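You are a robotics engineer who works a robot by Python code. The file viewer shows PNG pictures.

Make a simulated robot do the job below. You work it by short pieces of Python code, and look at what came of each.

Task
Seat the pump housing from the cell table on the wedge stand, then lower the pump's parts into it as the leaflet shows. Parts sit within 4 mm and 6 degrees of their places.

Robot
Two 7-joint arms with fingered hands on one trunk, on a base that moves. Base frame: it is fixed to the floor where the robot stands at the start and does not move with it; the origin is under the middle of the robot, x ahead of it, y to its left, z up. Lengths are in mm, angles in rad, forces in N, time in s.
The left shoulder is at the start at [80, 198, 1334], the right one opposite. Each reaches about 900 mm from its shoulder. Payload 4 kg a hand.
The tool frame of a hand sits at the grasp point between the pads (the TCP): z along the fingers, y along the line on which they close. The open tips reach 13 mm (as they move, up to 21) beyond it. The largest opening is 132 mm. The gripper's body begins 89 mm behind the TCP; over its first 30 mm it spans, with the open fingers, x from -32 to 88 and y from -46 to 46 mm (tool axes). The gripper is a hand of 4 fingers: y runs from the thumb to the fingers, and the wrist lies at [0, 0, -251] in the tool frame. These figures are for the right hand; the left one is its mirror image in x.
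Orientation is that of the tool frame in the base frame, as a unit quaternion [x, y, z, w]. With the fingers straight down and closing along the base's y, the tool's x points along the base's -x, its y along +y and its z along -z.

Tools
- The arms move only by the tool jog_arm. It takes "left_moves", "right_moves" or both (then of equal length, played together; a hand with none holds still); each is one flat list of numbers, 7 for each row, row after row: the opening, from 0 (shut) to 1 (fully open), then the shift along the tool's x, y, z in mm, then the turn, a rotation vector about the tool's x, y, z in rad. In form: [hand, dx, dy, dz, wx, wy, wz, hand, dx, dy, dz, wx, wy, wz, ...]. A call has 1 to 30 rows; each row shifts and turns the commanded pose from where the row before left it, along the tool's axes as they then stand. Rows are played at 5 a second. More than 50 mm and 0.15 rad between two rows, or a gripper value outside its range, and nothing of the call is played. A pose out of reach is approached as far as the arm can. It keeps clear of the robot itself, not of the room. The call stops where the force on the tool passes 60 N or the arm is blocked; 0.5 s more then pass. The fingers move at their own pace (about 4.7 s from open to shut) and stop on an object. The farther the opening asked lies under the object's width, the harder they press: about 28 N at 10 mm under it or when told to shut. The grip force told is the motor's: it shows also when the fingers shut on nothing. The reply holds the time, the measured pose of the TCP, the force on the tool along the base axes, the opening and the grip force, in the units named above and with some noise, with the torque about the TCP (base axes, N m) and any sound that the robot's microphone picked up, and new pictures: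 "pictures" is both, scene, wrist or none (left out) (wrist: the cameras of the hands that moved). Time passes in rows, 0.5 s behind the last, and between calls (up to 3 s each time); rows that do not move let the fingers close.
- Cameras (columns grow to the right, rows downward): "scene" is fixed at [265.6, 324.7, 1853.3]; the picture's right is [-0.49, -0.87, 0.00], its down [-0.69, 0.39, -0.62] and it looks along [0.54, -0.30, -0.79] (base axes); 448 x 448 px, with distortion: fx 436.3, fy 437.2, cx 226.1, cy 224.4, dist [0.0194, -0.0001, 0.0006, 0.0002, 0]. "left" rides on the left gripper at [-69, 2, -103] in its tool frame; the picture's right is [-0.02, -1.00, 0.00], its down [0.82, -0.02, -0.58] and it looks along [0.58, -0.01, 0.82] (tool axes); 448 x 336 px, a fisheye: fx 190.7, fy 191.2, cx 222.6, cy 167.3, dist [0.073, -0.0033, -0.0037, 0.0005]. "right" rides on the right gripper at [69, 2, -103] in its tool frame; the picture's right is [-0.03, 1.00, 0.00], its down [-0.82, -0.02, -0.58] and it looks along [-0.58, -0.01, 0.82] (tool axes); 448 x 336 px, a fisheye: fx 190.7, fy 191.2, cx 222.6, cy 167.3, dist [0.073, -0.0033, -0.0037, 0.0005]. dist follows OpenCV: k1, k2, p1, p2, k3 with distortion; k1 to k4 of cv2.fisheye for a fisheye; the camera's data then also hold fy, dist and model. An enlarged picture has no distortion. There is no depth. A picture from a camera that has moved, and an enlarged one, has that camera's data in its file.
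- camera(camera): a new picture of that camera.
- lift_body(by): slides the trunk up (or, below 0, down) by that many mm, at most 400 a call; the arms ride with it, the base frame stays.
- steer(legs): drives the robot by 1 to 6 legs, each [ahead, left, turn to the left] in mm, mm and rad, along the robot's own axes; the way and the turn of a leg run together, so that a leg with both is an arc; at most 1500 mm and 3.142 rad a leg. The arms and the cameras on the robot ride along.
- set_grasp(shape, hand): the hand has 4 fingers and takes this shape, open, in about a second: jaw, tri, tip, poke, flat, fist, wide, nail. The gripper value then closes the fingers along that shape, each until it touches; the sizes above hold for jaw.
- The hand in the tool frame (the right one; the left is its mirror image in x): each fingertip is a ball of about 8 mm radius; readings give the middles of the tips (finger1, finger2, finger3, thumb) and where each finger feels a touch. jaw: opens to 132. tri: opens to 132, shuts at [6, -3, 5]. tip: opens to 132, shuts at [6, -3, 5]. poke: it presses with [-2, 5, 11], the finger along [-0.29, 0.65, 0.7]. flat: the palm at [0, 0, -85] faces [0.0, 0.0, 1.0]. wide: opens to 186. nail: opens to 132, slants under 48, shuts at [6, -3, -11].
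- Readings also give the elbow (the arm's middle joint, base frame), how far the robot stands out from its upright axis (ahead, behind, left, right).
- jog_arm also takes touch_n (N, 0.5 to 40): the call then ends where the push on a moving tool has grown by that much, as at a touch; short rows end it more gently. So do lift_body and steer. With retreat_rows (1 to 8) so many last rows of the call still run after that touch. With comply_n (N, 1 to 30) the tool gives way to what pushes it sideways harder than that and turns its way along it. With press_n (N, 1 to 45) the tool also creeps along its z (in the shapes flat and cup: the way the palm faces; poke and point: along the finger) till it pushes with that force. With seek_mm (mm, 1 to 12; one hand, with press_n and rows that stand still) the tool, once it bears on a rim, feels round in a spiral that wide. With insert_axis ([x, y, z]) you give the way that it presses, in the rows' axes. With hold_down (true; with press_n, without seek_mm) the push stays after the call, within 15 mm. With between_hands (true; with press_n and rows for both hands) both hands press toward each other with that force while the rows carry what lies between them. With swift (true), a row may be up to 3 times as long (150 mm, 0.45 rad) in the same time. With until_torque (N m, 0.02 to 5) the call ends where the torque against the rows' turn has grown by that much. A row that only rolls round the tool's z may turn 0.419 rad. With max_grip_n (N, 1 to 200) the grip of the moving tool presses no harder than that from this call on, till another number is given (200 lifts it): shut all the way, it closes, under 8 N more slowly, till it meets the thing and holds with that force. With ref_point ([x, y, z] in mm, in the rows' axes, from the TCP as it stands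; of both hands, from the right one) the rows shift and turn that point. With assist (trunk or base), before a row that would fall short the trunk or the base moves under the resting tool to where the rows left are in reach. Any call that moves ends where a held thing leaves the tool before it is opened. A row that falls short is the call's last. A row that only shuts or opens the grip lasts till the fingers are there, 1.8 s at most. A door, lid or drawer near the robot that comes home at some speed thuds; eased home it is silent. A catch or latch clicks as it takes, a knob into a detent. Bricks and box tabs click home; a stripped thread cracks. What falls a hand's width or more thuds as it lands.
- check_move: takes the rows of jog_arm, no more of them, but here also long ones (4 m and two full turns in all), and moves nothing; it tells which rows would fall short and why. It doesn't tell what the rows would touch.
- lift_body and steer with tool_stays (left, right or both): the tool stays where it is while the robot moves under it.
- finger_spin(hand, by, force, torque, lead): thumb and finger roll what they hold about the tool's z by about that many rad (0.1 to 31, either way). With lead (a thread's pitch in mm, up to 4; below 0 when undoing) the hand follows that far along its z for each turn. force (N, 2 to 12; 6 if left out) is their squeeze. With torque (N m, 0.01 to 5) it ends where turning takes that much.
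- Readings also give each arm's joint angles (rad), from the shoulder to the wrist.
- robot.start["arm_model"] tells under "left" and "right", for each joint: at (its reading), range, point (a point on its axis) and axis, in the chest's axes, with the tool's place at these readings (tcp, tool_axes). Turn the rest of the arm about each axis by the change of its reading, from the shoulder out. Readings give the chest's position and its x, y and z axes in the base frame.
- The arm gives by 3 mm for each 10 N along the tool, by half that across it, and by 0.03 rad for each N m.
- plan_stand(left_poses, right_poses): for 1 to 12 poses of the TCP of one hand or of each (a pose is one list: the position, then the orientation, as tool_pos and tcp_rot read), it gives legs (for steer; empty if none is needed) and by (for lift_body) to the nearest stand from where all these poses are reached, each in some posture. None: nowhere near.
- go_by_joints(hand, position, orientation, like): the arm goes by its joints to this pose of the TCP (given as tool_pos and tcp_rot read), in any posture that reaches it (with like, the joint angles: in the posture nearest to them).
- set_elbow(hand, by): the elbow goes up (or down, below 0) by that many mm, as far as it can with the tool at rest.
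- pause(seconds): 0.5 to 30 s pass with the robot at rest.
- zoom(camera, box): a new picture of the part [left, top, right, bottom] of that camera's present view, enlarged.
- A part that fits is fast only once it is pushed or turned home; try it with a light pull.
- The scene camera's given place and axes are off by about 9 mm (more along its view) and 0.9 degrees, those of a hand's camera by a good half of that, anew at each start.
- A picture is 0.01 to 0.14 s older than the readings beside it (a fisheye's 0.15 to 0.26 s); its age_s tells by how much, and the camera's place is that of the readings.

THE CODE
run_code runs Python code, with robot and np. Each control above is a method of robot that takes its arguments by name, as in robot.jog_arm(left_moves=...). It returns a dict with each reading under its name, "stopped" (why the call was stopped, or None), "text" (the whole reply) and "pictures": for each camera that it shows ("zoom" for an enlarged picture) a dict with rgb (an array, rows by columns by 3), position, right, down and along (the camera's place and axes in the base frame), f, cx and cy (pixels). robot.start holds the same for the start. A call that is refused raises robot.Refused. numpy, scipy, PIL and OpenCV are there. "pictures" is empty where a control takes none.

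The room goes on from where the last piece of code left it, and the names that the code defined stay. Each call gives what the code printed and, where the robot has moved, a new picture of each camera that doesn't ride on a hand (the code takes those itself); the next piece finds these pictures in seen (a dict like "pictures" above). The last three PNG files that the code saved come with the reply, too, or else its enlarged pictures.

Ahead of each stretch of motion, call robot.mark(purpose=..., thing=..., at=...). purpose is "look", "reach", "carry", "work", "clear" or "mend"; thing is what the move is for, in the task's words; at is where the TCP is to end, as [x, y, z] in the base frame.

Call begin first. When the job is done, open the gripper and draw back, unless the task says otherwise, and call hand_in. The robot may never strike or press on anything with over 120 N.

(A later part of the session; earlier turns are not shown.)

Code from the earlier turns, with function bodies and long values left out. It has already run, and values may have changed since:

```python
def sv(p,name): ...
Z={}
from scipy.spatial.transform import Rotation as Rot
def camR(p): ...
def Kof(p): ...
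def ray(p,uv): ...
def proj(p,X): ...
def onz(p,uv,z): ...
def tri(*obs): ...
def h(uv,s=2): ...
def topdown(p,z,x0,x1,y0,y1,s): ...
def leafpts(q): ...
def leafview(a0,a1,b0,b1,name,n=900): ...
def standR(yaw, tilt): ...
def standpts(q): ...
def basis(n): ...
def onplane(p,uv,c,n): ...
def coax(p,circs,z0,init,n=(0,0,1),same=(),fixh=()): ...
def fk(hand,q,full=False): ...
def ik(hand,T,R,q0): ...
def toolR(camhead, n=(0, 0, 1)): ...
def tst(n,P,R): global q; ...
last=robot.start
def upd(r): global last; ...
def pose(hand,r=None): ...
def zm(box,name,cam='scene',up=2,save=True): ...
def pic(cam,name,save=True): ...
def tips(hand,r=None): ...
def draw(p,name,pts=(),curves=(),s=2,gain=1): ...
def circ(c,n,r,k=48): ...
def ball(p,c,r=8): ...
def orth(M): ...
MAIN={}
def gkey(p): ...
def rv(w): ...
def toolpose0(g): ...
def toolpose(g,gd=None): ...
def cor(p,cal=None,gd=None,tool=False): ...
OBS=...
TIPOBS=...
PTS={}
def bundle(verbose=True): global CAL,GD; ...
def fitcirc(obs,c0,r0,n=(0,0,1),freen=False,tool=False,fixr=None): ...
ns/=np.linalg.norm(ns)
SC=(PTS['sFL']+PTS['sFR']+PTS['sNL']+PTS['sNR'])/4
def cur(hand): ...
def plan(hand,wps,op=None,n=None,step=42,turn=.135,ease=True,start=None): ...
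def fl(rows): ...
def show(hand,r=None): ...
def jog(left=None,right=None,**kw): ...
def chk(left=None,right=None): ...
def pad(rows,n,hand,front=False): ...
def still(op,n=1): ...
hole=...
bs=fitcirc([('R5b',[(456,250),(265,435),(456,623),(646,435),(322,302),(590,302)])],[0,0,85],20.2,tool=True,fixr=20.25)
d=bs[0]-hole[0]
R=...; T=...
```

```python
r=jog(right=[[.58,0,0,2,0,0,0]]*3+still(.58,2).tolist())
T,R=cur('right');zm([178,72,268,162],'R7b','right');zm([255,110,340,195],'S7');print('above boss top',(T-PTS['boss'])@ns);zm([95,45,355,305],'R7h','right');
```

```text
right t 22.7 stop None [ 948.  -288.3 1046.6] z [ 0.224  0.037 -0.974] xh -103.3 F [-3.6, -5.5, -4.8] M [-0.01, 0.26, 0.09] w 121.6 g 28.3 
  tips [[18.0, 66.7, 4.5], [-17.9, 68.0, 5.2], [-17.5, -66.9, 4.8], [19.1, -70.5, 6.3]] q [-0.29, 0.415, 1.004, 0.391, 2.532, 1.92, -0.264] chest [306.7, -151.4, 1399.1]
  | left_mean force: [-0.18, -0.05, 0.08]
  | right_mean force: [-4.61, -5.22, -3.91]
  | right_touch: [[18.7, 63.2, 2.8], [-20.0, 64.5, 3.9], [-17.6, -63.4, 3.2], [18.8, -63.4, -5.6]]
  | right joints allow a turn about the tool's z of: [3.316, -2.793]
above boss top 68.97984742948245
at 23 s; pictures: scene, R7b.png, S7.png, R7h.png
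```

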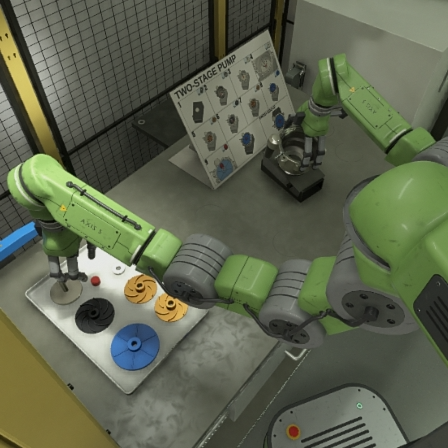

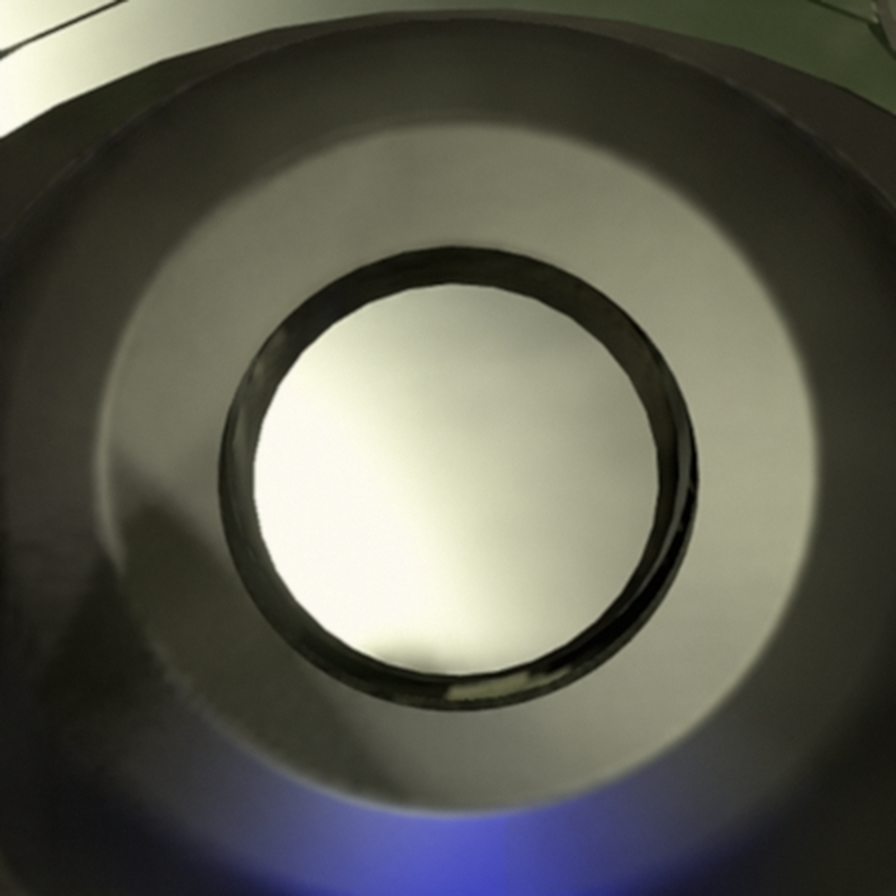

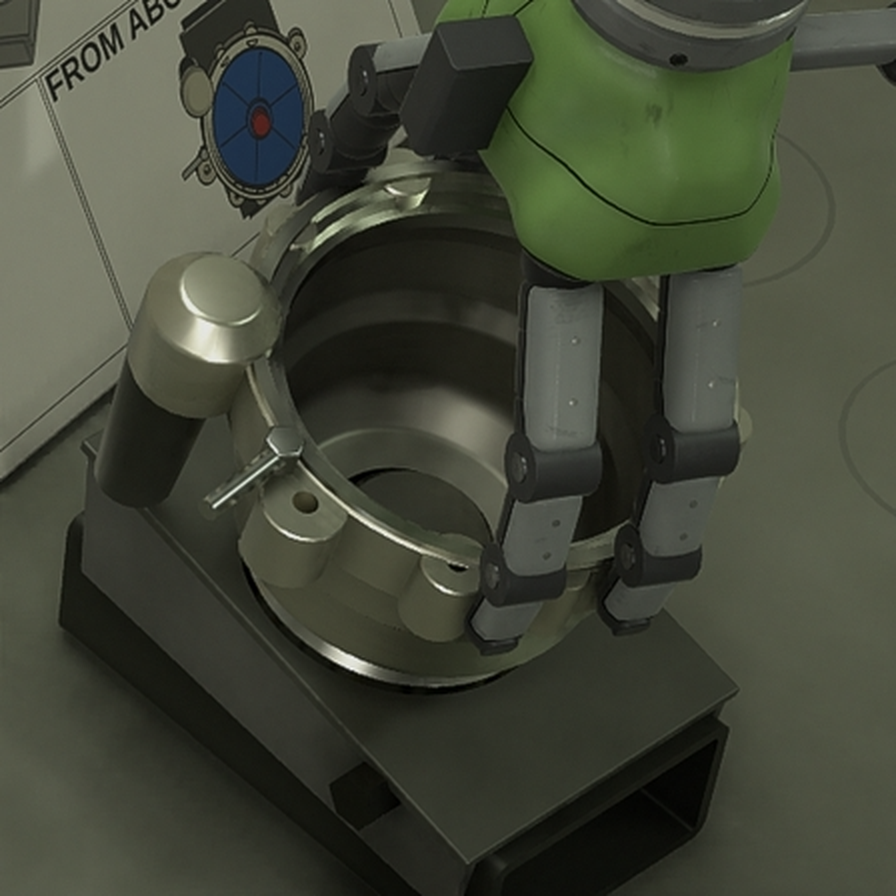

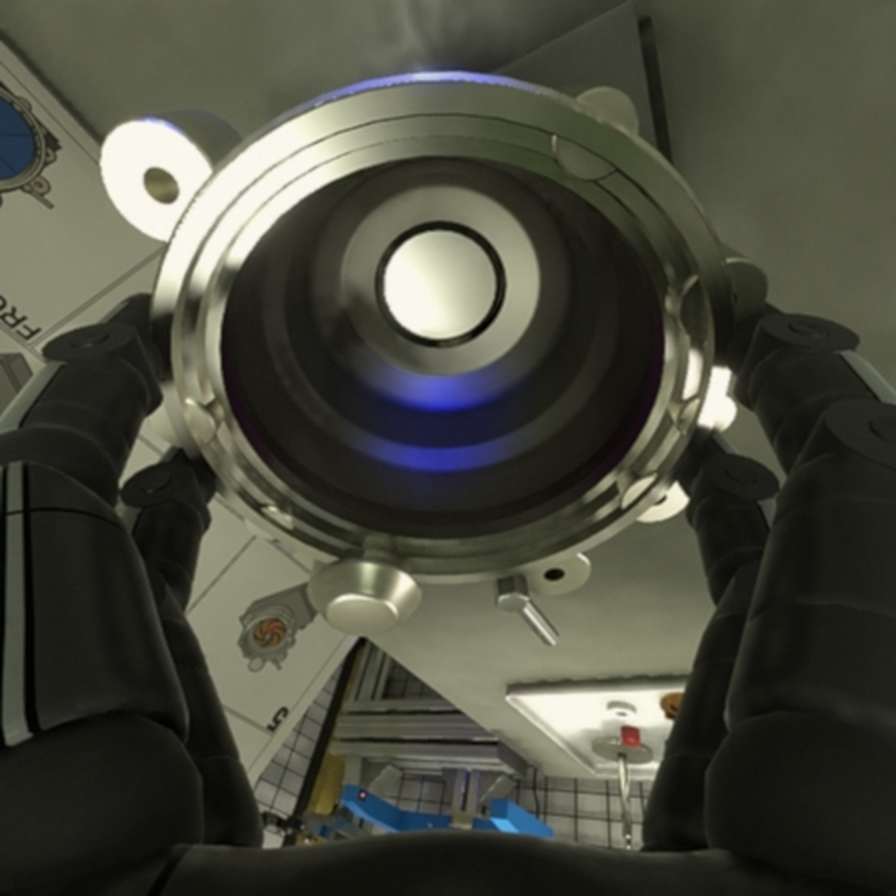

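```python
up=(PTS['sFL']+PTS['sFR']-PTS['sNL']-PTS['sNR'])/2;lf=(PTS['sFL']-PTS['sFR']+PTS['sNL']-PTS['sNR'])/2
ns=np.cross(up,lf);ns/=np.linalg.norm(ns);print(ns)
BOSS=PTS['boss']-ns*10
def Ry(d): return Rot.from_euler('y',d,degrees=True).as_matrix()
Rv=toolR(32)@Ry(-50);print(Rv[:,2],Rv[:,0])
T,R=cur('right')
rr=plan('right',[(T+ns*42,None),([865,-340,1105],toolR(55)@Ry(-25)),([795,-384,1020],Rv)],op=.85,step=30,turn=.11)
for T_,R_ in plan.poses:
    P=T_+np.array([[a,b,-3] for a in(18,-18) for b in(88,-88)])@R_.T-BOSS;hh=P@ns;print(hh.round(),np.linalg.norm(P-np.outer(hh,ns),axis=1).round())
chk(right=rr)
```

```text
[-0.217 -0.034  0.975]
[ 0.65   0.406 -0.643] [-0.545 -0.341 -0.766]
[100. 102. 101. 102.] [87. 90. 90. 93.]
[125. 126. 126. 126.] [90. 88. 92. 90.]
[136. 132. 139. 134.] [100.  82.  98.  79.]
[147. 137. 152. 142.] [114.  81. 106.  70.]
[157. 140. 164. 147.] [130.  90. 116.  70.]
[166. 141. 175. 150.] [144. 106. 125.  80.]
[166. 141. 178. 153.] [157. 121. 135.  94.]
[158. 137. 172. 151.] [170. 139. 146. 112.]
[143. 125. 159. 142.] [183. 159. 157. 131.]
[124. 108. 143. 127.] [196. 180. 170. 153.]
[101.  86. 122. 107.] [208. 202. 182. 176.]
[ 89.  74. 111.  96.] [215. 213. 188. 188.]
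right hand would fall short: row 10, 11, 12 (row 10: joint 5 at its end (1 is at the shoulder); short by 22.0 mm and 0.087 rad; another posture of the arm reaches the last pose; with assist the robot looks for a place from which the rows are in reach)
right fingertips at the last pose, as now bent (base frame): [[755.0, -332.0, 995.0], [774.0, -319.0, 1023.0], [846.0, -433.0, 1023.0], [828.0, -448.0, 994.0]]
at 23 s; pictures: scene
```

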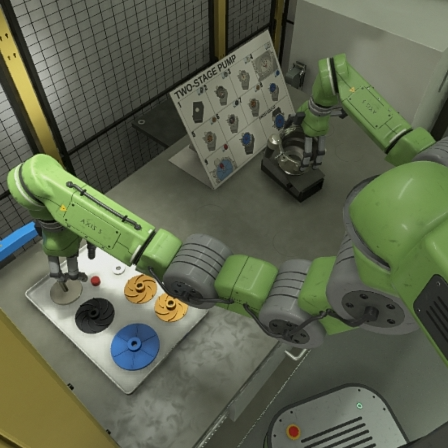

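```python
TIP0=BOSS+ns*110
for hd,tl in((32,40),(32,35),(20,45),(10,45),(20,40),(45,35)):
    a=np.radians(hd);P=TIP0-185*np.array([np.cos(a),np.sin(a),0]);P[2]=1015
    rr=plan('right',[(T+ns*42,None),(np.r_[(P[:2]+T[:2])/2,1100],toolR((hd+76)/2)@Ry(-tl/2)),(P,toolR(hd)@Ry(-tl))],op=.85,step=30,turn=.11)
    print(hd,tl,P,P+toolR(hd)@Ry(-tl)@[69,0,-103],P+toolR(hd)@Ry(-tl)@[0,0,-251]);print(robot.check_move(right_moves=fl(rr))['text'].split('\n')[0])
```

```text
32 40 [ 783.1   -391.423 1015.   ] [ 682.128 -454.517 1049.55 ] [ 646.276 -476.92  1207.277]
right hand would fall short: row 10, 11 (row 10: joint 5 at its end (1 is at the shoulder); short by 7.0 mm and 0.017 rad; another posture of the arm reaches the last pose; with assist the robot looks for a place from which the rows are in reach)
32 35 [ 783.1   -391.423 1015.   ] [ 685.066 -452.681 1059.796] [ 661.008 -467.714 1220.607]
every row is in reach
20 45 [ 766.146 -356.661 1015.   ] [ 651.858 -398.259 1039.042] [ 599.365 -417.364 1192.484]
right hand would fall short: row 12, 13 (row 12: joint 5 at its end (1 is at the shoulder); short by 17.0 mm and 0.07 rad; another posture of the arm reaches the last pose; with assist the robot looks for a place from which the rows are in reach)
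10 45 [ 757.799 -325.512 1015.   ] [ 638.025 -346.632 1039.042] [ 583.012 -356.332 1192.484]
every row is in reach
20 40 [ 766.146 -356.661 1015.   ] [ 654.262 -397.384 1049.55 ] [ 614.536 -411.843 1207.277]
right hand would fall short: row 12 (row 12: joint 5 at its end (1 is at the shoulder); short by 4.0 mm and 0.017 rad; another posture of the arm reaches the last pose; with assist the robot looks for a place from which the rows are in reach)
45 35 [ 809.174 -424.202 1015.   ] [ 727.433 -505.944 1059.796] [ 707.373 -526.003 1220.607]
every row is in reach
at 23 s; pictures: scene
```

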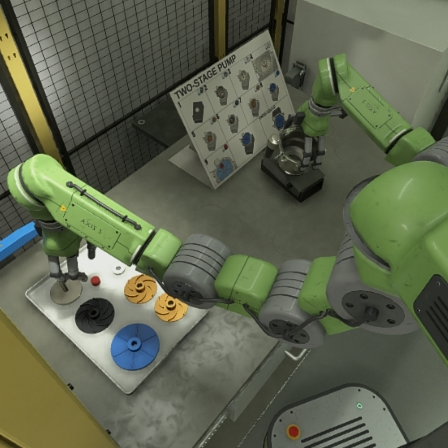

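```python
hd,tl=32,35;a=np.radians(hd);P=TIP0-185*np.array([np.cos(a),np.sin(a),0])
for z in(1000,1008,1015):
    P[2]=z
    rr=plan('right',[(T+ns*46,None),(np.r_[(P[:2]+T[:2])/2,1100],toolR((hd+76)/2)@Ry(-tl/2)),(P,toolR(hd)@Ry(-tl))],op=.85,step=30,turn=.11)
    t=robot.check_move(right_moves=fl(rr))['text'].split('\n')[0];print(z,t)
    if t.startswith('every'):break
robot.mark(purpose='clear',thing='pump housing',at=fl(P))
jog(right=np.vstack([still(.85),rr]))
cur('right');cur('left');pic('right','R8');zm([255,110,340,195],'S8');zm([165,190,285,310],'R8p','right');
```

```text
1000 right hand would fall short: row 11 (row 11: joint 5 at its end (1 is at the shoulder); short by 5.0 mm and 0.017 rad; another posture of the arm reaches the last pose; with assist the robot looks for a place from which the rows are in reach)
1008 every row is in reach
right t 28.8 stop None [ 783.3 -393.9 1002.2] z [ 0.483  0.304 -0.821] xh -147.9 F [-0.5, -0.3, 0.0] M [0.03, 0.05, -0.01] w 157.6 g 0.0 
  tips [[18.1, 86.7, -3.1], [-18.9, 86.7, -3.1], [-17.9, -87.8, -3.6], [17.4, -87.0, -3.2]] q [0.166, -0.079, 0.281, 1.944, 2.876, 2.133, 0.105] chest [306.8, -149.4, 1398.7]
  | right joints allow a turn about the tool's z of: [2.793, -2.967]
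at 29 s; pictures: scene, R8.png, S8.png, R8p.png
```

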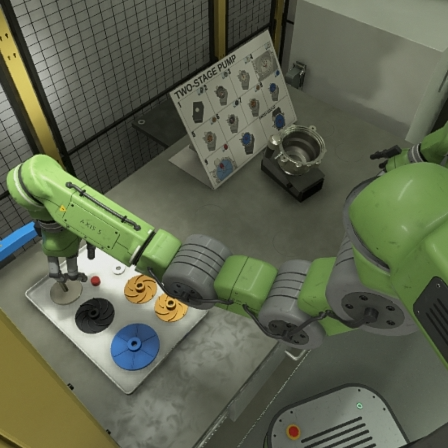

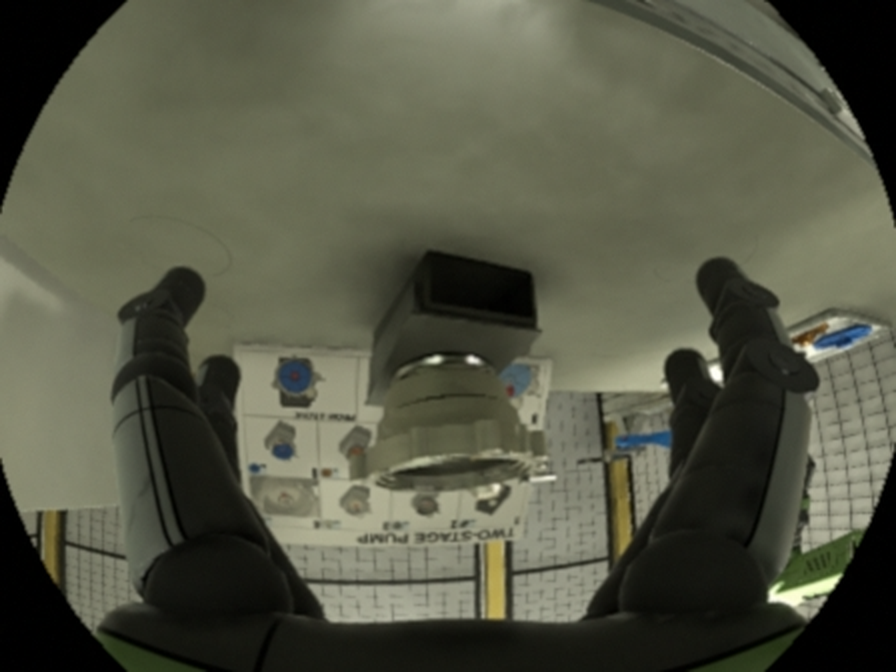

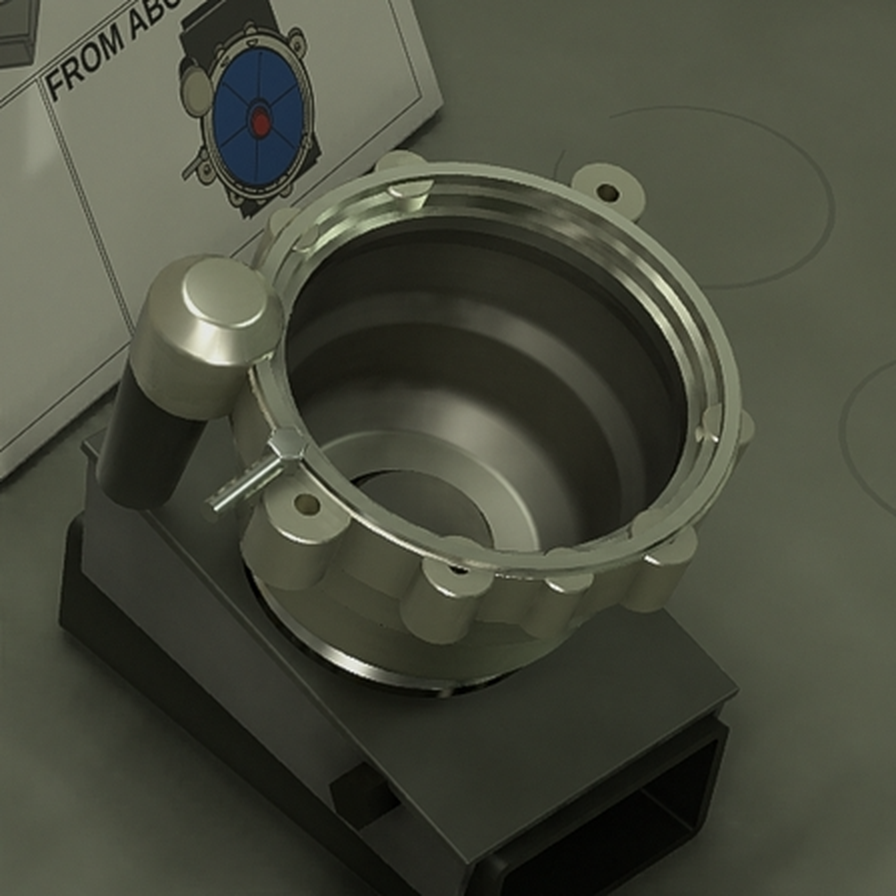

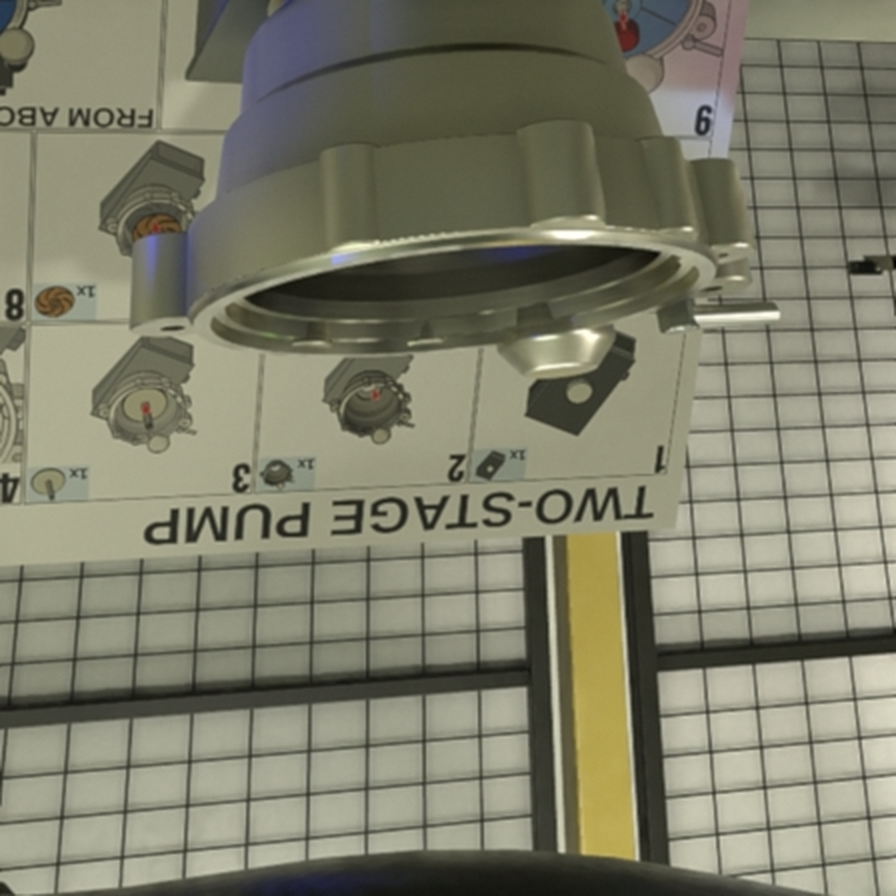

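```python
def zat(cam,X,w,name,save=True,up=2):
    if cam!='scene': cur(cam)
    m=MAIN[(cam,last['t'])] if cam!='scene' else Z['S0'];u=proj(cor(m),X);H,W=m['rgb'].shape[:2]
    x0=int(np.clip(u[0]-w/2,0,W-w));y0=int(np.clip(u[1]-w/2,0,H-w));return zm([x0,y0,x0+w,y0+w],name,cam,save=save,up=up)
zat('left',PTS['dif'],80,'L8d');zat('left',(PTS['washer']+PTS['cap'])/2,80,'L8w');zm([175,115,285,225],'R8s','right');zm([165,105,245,195],'L8s','left',save=False);zat('left',PTS['imp1'],80,'L8i',save=False)
```

```text
at 29 s; pictures: L8d.png, L8w.png, R8s.png
```

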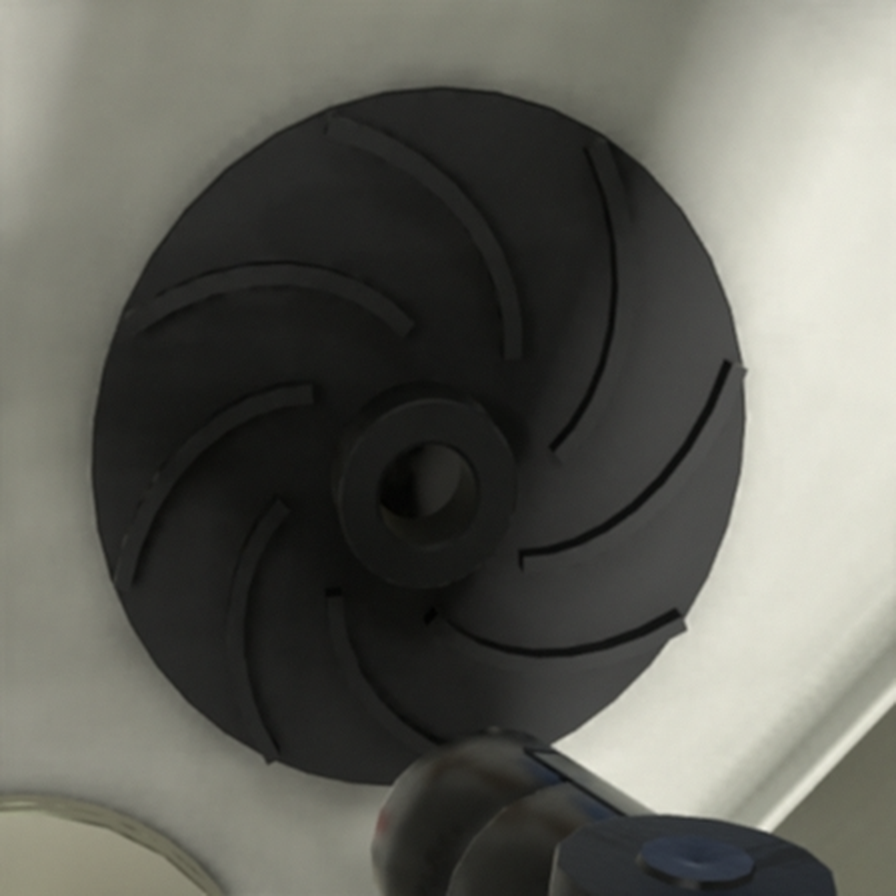

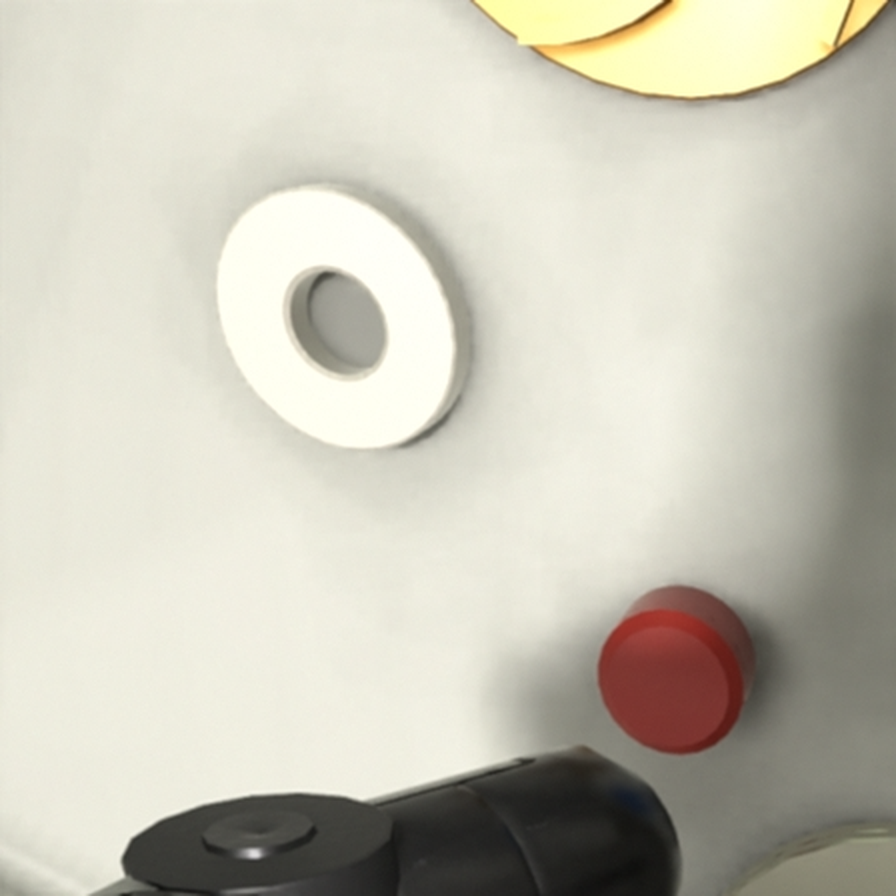

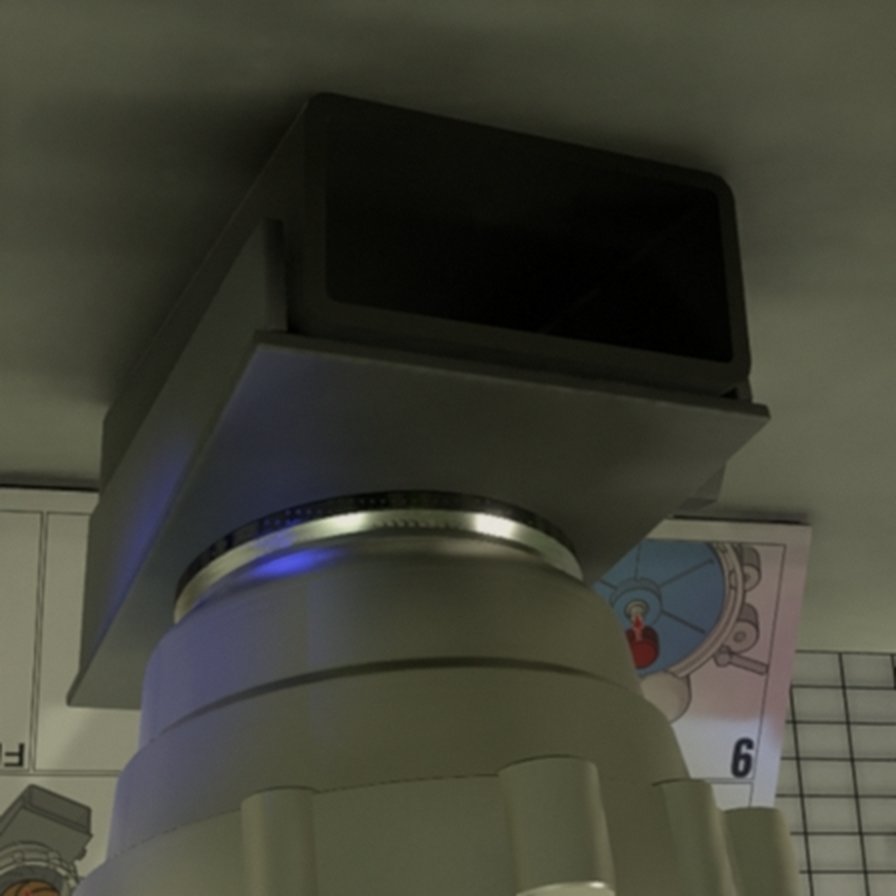

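```python
OBS['dif'].append(('L8d',(428,494),3));OBS['washer'].append(('L8w',(336,322),2));OBS['cap'].append(('L8w',(668,687),3))
OBS['sNR'].append(('R8s',(257,344),2));OBS['sNL'].append(('R8s',(769,417),2));OBS['sFR'].append(('R8s',(68,705),2))
OBS['pL']=[('S8',(308,504),2),('R8p',(714,289),3)];OBS['pR']=[('S8',(607,192),2),('R8p',(173,328),2)]
OBS['pK']=[('S8',(224,291),4),('R8p',(556,374),4)];OBS['pV']=[('S8',(212,509),3),('R8p',(777,313),3)]
TIPOBS+=[('L2s','left',0,(78,222),10),('L2s','left',1,(148,662),10),('L2s','left',2,(872,672),12)]
bundle()
def standframe():
    global ns,up,lf,SC,BOSS
    up=(PTS['sFL']+PTS['sFR']-PTS['sNL']-PTS['sNR'])/2;lf=(PTS['sFL']-PTS['sFR']+PTS['sNL']-PTS['sNR'])/2
    ns=np.cross(up,lf);ns/=np.linalg.norm(ns);up/=np.linalg.norm(up);lf=np.cross(ns,up);SC=(PTS['sFL']+PTS['sFR']+PTS['sNL']+PTS['sNR'])/4
    BOSS=PTS['boss']-ns*((PTS['boss']-SC)@ns)
standframe();F=np.c_[up,lf,ns];print(ns,np.degrees(np.arccos(ns[2])),BOSS)
for k in('boss','pL','pR','pK'):print(k,(PTS[k]-SC)@F)
d=(PTS['pR']-PTS['pL'])@F;print('lug angle',np.degrees(np.arctan2(d[0],-d[1])))
print('disc',fitcirc([('shaft',[(330,319),(474,440),(94,520),(245,641),(400,585)]),('L2s',[(448,192),(218,400),(682,400),(490,602),(300,545),(620,535)])],[920,405,910],38))
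```

```text
scene [ 5.5  3.8 -5.5 -0.6  4.  -4.6] +- [2.5 2.3 2.2 2.  2.8 1.6]
left [ 2.3 -7.5 -5.1 10.1  5.3 -0.3] +- [0.6 0.5 0.6 2.6 2.7 2. ]
right [-1.3 -2.1  5.2 -1.5 -2.8 -5.1] +- [0.6 0.7 0.6 2.7 2.1 2. ]
  res ('tip0', 'L2s') [ 2.3 -0.2]
  res pL [ 0.7 -2.1 -1.5  1.7  0.9 -0. ]
lugL [752.3  34.5 985.4] [0.5 0.4 0.7]
lugR [635.2 -44.2 985.4] [0.5 0.5 0.7]
hex [754.7  20.4 993. ] [0.6 0.5 1. ]
knob [755.4 -25.5 995.7] [0.7 0.6 1.2]
lev [780.3  34.4 990.6] [0.5 0.5 1. ]
sFL [1031.6 -227.5  983.5] [1.  0.7 1. ]
sFR [1048.  -328.4  983.7] [1.1 0.7 0.9]
sNR [ 893.7 -352.6  947.9] [0.8 0.6 0.8]
sNL [ 878.1 -251.7  948. ] [0.7 0.6 0.8]
boss [ 961.8 -290.   978.4] [0.8 0.6 1. ]
washer [916.2 272.1 910.5] [0.7 0.5 1.3]
imp1 [837.4 246.1 921.9] [0.7 0.6 1.1]
imp2 [757.5 200.7 921.9] [0.5 0.5 1. ]
dif [824.7 366.2 918.6] [0.6 0.7 1.3]
cover [706.2 313.1 923. ] [0.9 0.7 1.7]
trayNR [702.8 128.  915.3] [1.5 1.4 2.8]
trayNL [615.5 365.8 916. ] [1.5 1.4 2.2]
led [ 144.  -125.2  251.7] [2.8 2.6 8.9]
scr [203.1 107.7 249.8] [2.3 2.1 8.2]
lfcap [1169.3 -383.1  934.2] [2.  1.2 1.8]
lugL4 [ 924.9 -227.7 1075.9] [0.7 0.7 0.8]
hex4 [ 937.2 -228.6 1086. ] [0.9 0.9 1. ]
knob4 [ 981.1 -236.5 1097.9] [1.2 1.1 1.2]
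shaftT [ 919.6  404.7 1004.2] [1.1 0.8 1.6]
cap [908.5 334.3 918.7] [1.2 0.7 2.5]
pL [ 927.1 -220.9 1049.7] [0.8 0.8 1. ]
pR [ 980.9 -351.3 1056.3] [1.  0.7 0.9]
pK [ 983.8 -231.2 1072.4] [1.3 1.1 1.2]
pV [ 931.1 -194.1 1056.7] [0.9 0.9 1. ]
[-0.22  -0.035  0.975] 12.893352106684292 [ 964.531 -289.533  966.185]
boss [ 1.792  0.245 12.573]
pL [-5.152 73.864 87.265]
pR [ 28.31  -63.293  86.441]
pK [52.866 54.91  97.285]
lug angle 13.710240422443805
disc (array([920.717, 405.282, 909.688]), np.float64(37.16018847327758), array([0., 0., 1.]), np.float64(0.8728897357963845))
at 29 s; pictures: none, as the robot has not moved
```

```python
PP=np.array([-18,0,5.])
Rg=toolR(225)@Ry(15);G=np.array([920.2,405,985.])
rl=plan('left',[(G+[0,0,32]-Rg@PP,Rg)],op=.24,step=25)
r2=plan('left',[(G-Rg@PP,Rg)],op=.24,start=plan.poses[-1])
Rp=toolR(99,ns)@Ry(15)
Rm=toolR(165,ns+[0,0,1])@Ry(15)
r3=plan('left',[(G+[-3,-5,45]-Rg@PP,Rg),(np.array([915,60,1140])-Rm@PP,Rm),(BOSS+ns*200-Rp@PP,Rp)],op=.24,start=plan.poses[-1]);print(len(rl),len(r2),len(r3))
chk(np.vstack([rl,r2,r3]))
robot.mark(purpose='reach',thing='pump shaft',at=fl(G-Rg@PP))
jog(rl);cur('left');zm([165,95,265,195],'L9s','left');zat('scene',G,75,'S9');
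```

```text
4 1 21
every row is in reach
left fingertips at the last pose, as now bent (base frame): [[894.0, -302.0, 1156.0], [897.0, -336.0, 1165.0], [949.0, -328.0, 1177.0], [947.0, -293.0, 1168.0]]
left t 30.1 stop None [ 931.3  416.3 1027.6] z [ 0.178  0.183 -0.967] xh 44.7 F [0.3, -0.5, 0.8] M [-0.02, -0.01, 0.02] w 31.4 g 0.0 
  tips [[-18.4, 23.1, 5.0], [17.4, 22.7, 5.4], [18.2, -22.9, 5.3], [-17.8, -23.7, 5.3]] q [0.806, 0.738, 0.288, 0.833, 0.597, -1.957, -0.787] chest [307.1, -149.3, 1398.7]
  | left joints allow a turn about the tool's z of: [2.094, -3.84]
at 30 s; pictures: scene, L9s.png, S9.png
```

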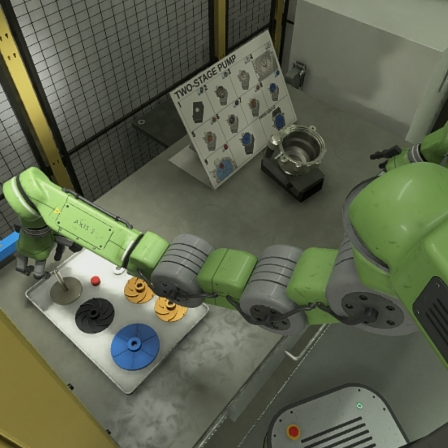

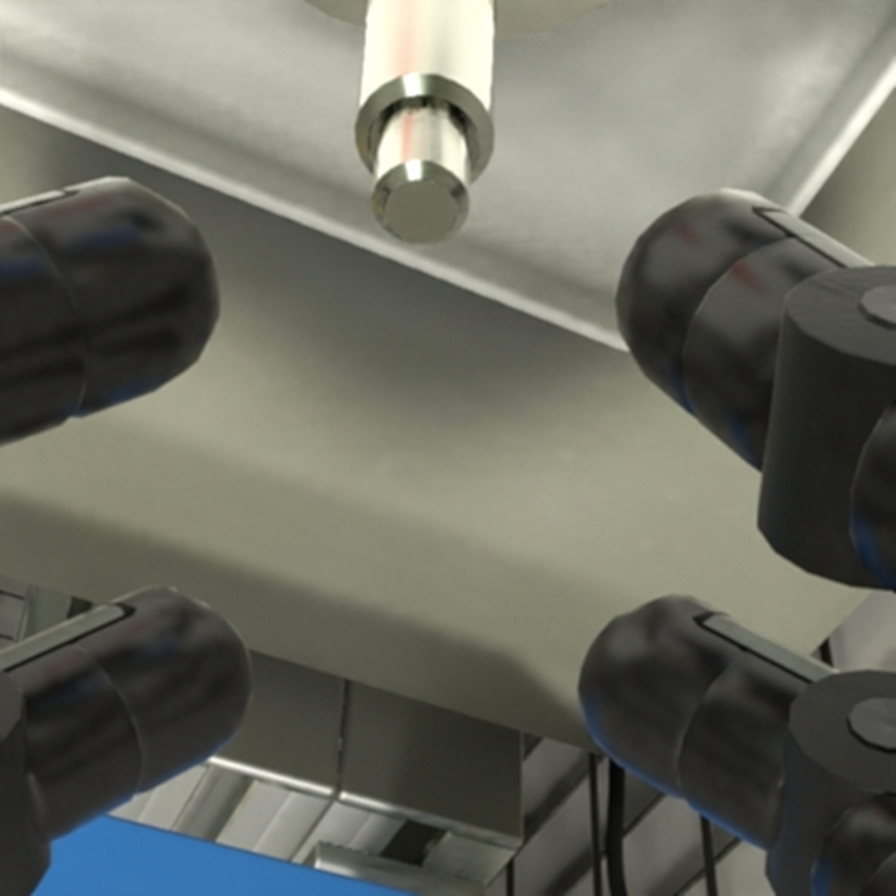

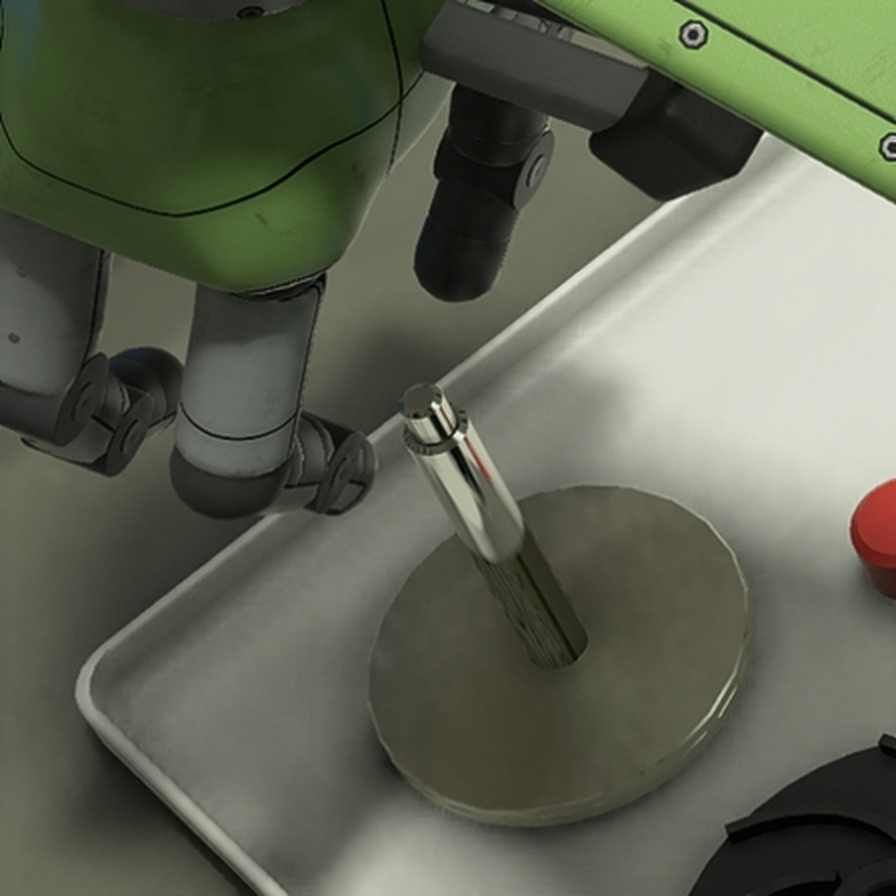

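```python
OBS['shaftT'].append(('L9s',(421,210),3))
TIPOBS+=[('L9s','left',0,(105,287),8),('L9s','left',1,(158,679),8),('L9s','left',2,(672,688),8),('L9s','left',3,(727,300),8)]
bundle(False);print(PTS['shaftT'])
T,R=cur('left');print('pinch now',T+R@PP)
G=np.r_[PTS['shaftT'][:2],985];print(G-(T+R@PP))
draw(cor(Z['L9s']),'o',pts=[PTS['shaftT']],curves=[ball(cor(Z['L9s']),T+R@t) for t in np.array(last['left_fingertips'])]);
```

```text
scene [ 5.8  3.6 -4.5  0.2  4.4 -5. ] +- [2.5 2.3 2.1 1.9 2.7 1.5]
left [ 2.  -7.5 -5.2  9.8  6.6  0.1] +- [0.5 0.4 0.5 2.4 2.6 1.9]
right [-1.4 -2.1  5.  -1.9 -2.4 -4.7] +- [0.6 0.7 0.6 2.7 2.1 2. ]
  res ('tip0', 'L2s') [ 2.5 -0.1]
  res pL [ 0.6 -2.1 -1.5  1.6  1.1  0. ]
[ 920.3   405.05 1004.3 ]
pinch now [ 919.83   404.012 1017.29 ]
[  0.47    1.038 -32.29 ]
at 30 s; pictures: o.png
```

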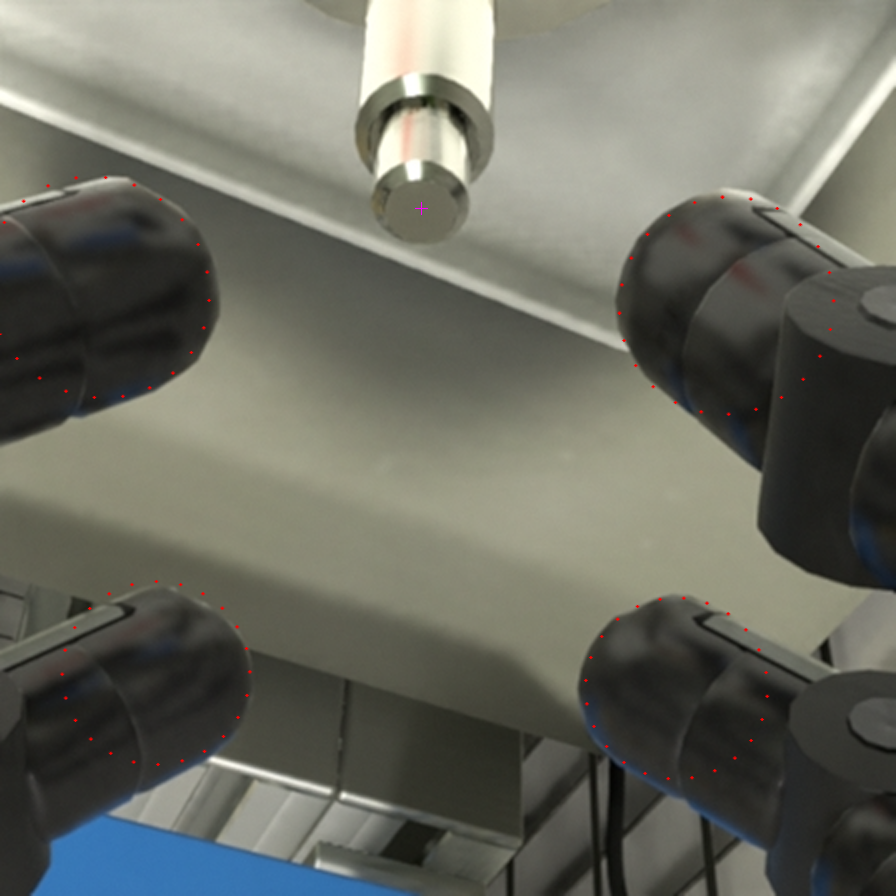

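```python
robot.mark(purpose='reach',thing='pump shaft',at=fl(G-R@PP))
rl=plan('left',[(G-R@PP,None)],op=.18,step=12)
jog(np.vstack([rl,still(.18),still(0),still(0,2)]));cur('left');zm([150,30,290,170],'L10s','left');zat('scene',G,75,'S10');
```

```text
left t 33.9 stop None [931.6 415.9 993.9] z [ 0.182  0.184 -0.966] xh 44.7 F [-0.3, -0.8, -0.9] M [0.05, 0.0, 0.01] w 4.4 g 22.7 
  tips [[-17.8, 10.6, 5.0], [17.2, 4.8, 3.2], [18.3, -5.0, 3.6], [-18.3, -10.0, 5.2]] q [0.806, 0.726, 0.244, 0.82, 0.545, -1.854, -0.836] chest [307.1, -148.8, 1398.4]
  | left_mean force: [0.04, 0.33, -0.21]
  | left_touch: [[-18.4, 5.8, 5.1], -, -, [-18.5, -5.5, 5.0]]
  | right_mean force: [0.24, -0.08, -0.03]
  | left joints allow a turn about the tool's z of: [2.094, -3.84]
at 34 s; pictures: scene, L10s.png, S10.png
```

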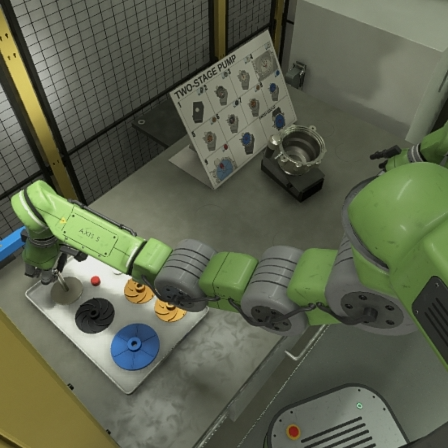

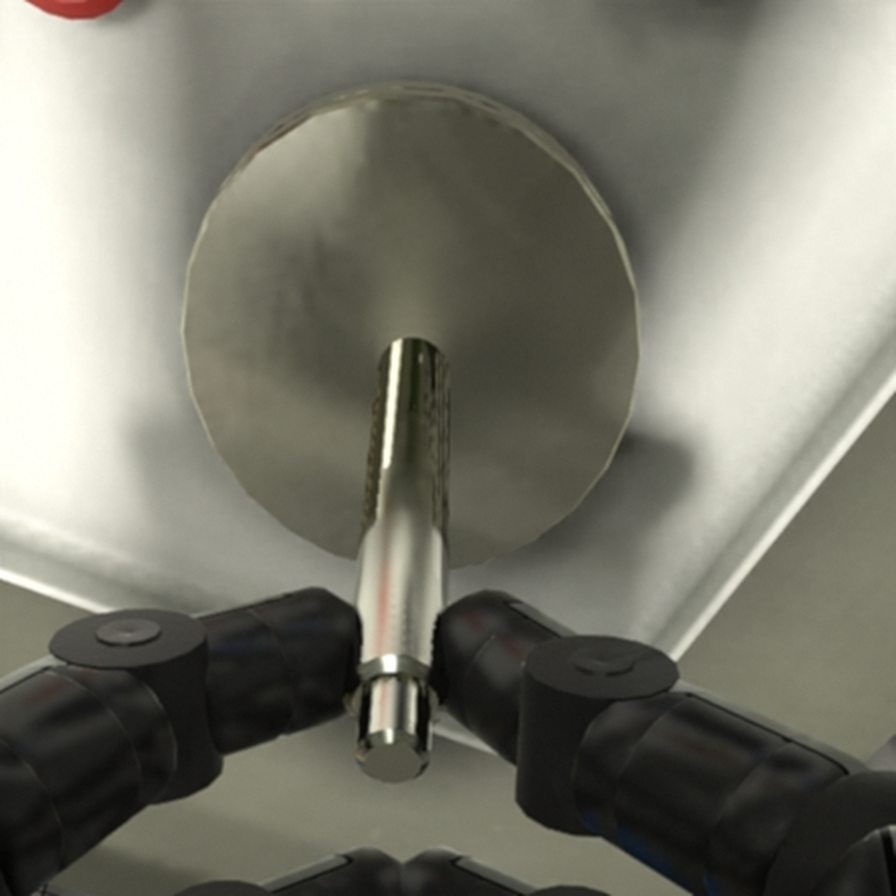

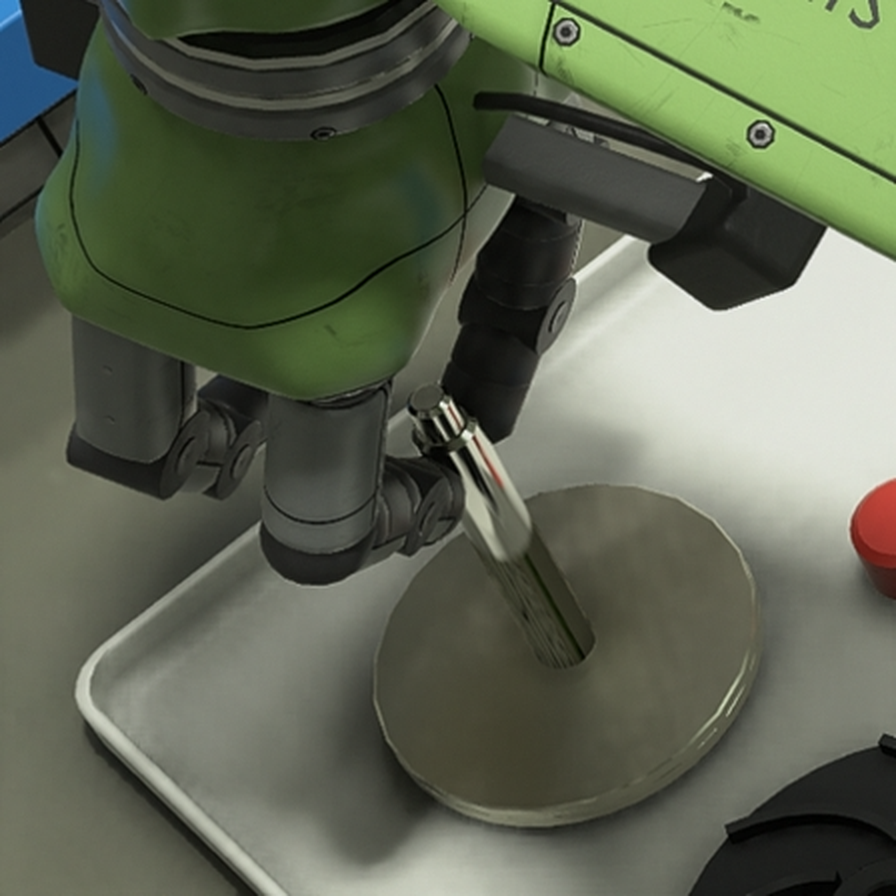

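```python
T,R=cur('left');G=T+R@PP;print(G)
robot.mark(purpose='carry',thing='pump shaft',at=fl(BOSS+ns*94-Rp@PP))
r=jog(plan('left',[(T+[0,0,22],None)],step=9))
def touching(r,hand='left'):
    l=[x for x in r['text'].split('\n') if x.startswith(hand+'_touch')];return l[0] if l else ''
if r['stopped'] is None and touching(r).count('[')>=3:
    rl=plan('left',[(G+[-8,-35,65]-Rg@PP,toolR(220)@Ry(15)),(np.array([915,60,1145])-Rm@PP,Rm),(BOSS+ns*200-Rp@PP,Rp)],step=38,turn=.12);print(len(rl))
    jog(rl)
cur('left');pic('left','L11');zm([130,10,310,190],'L11s','left');cur('right');zm([165,190,285,310],'R11p','right');
```

```text
[919.76  404.651 985.006]
left t 35.0 stop None [ 932.9  416.2 1018. ] z [ 0.182  0.184 -0.966] xh 44.7 F [0.6, 0.5, -2.9] M [0.09, -0.04, -0.02] w 4.8 g 28.8 
  tips [[-17.8, 9.8, 4.5], [18.3, 5.5, 3.2], [17.9, -4.9, 2.9], [-18.3, -10.0, 5.2]] q [0.806, 0.721, 0.29, 0.834, 0.583, -1.93, -0.799] chest [307.1, -148.7, 1398.5]
  | left_touch: [[-18.9, 6.5, 4.3], -, -, [-18.8, -5.4, 3.8]]
  | left joints allow a turn about the tool's z of: [2.094, -3.84]
21
left t 39.7 stop None [ 924.5 -316.8 1170.3] z [ 0.256 -0.219 -0.941] xh -84.1 F [0.3, -0.2, -2.5] M [-0.05, -0.01, -0.05] w 4.8 g 28.2 
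  tips [[-17.8, 9.8, 4.5], [18.3, 5.5, 3.2], [17.9, -4.9, 2.9], [-18.3, -10.0, 5.2]] q [-0.403, 0.571, 0.754, 0.906, 0.965, -2.414, -1.487] chest [307.2, -152.9, 1397.6]
  | left_touch: [[-19.2, 5.9, 4.4], -, -, [-18.7, -5.0, 3.8]]
  | left joints allow a turn about the tool's z of: [1.571, -4.712]
at 40 s; pictures: scene, L11.png, L11s.png, R11p.png
```

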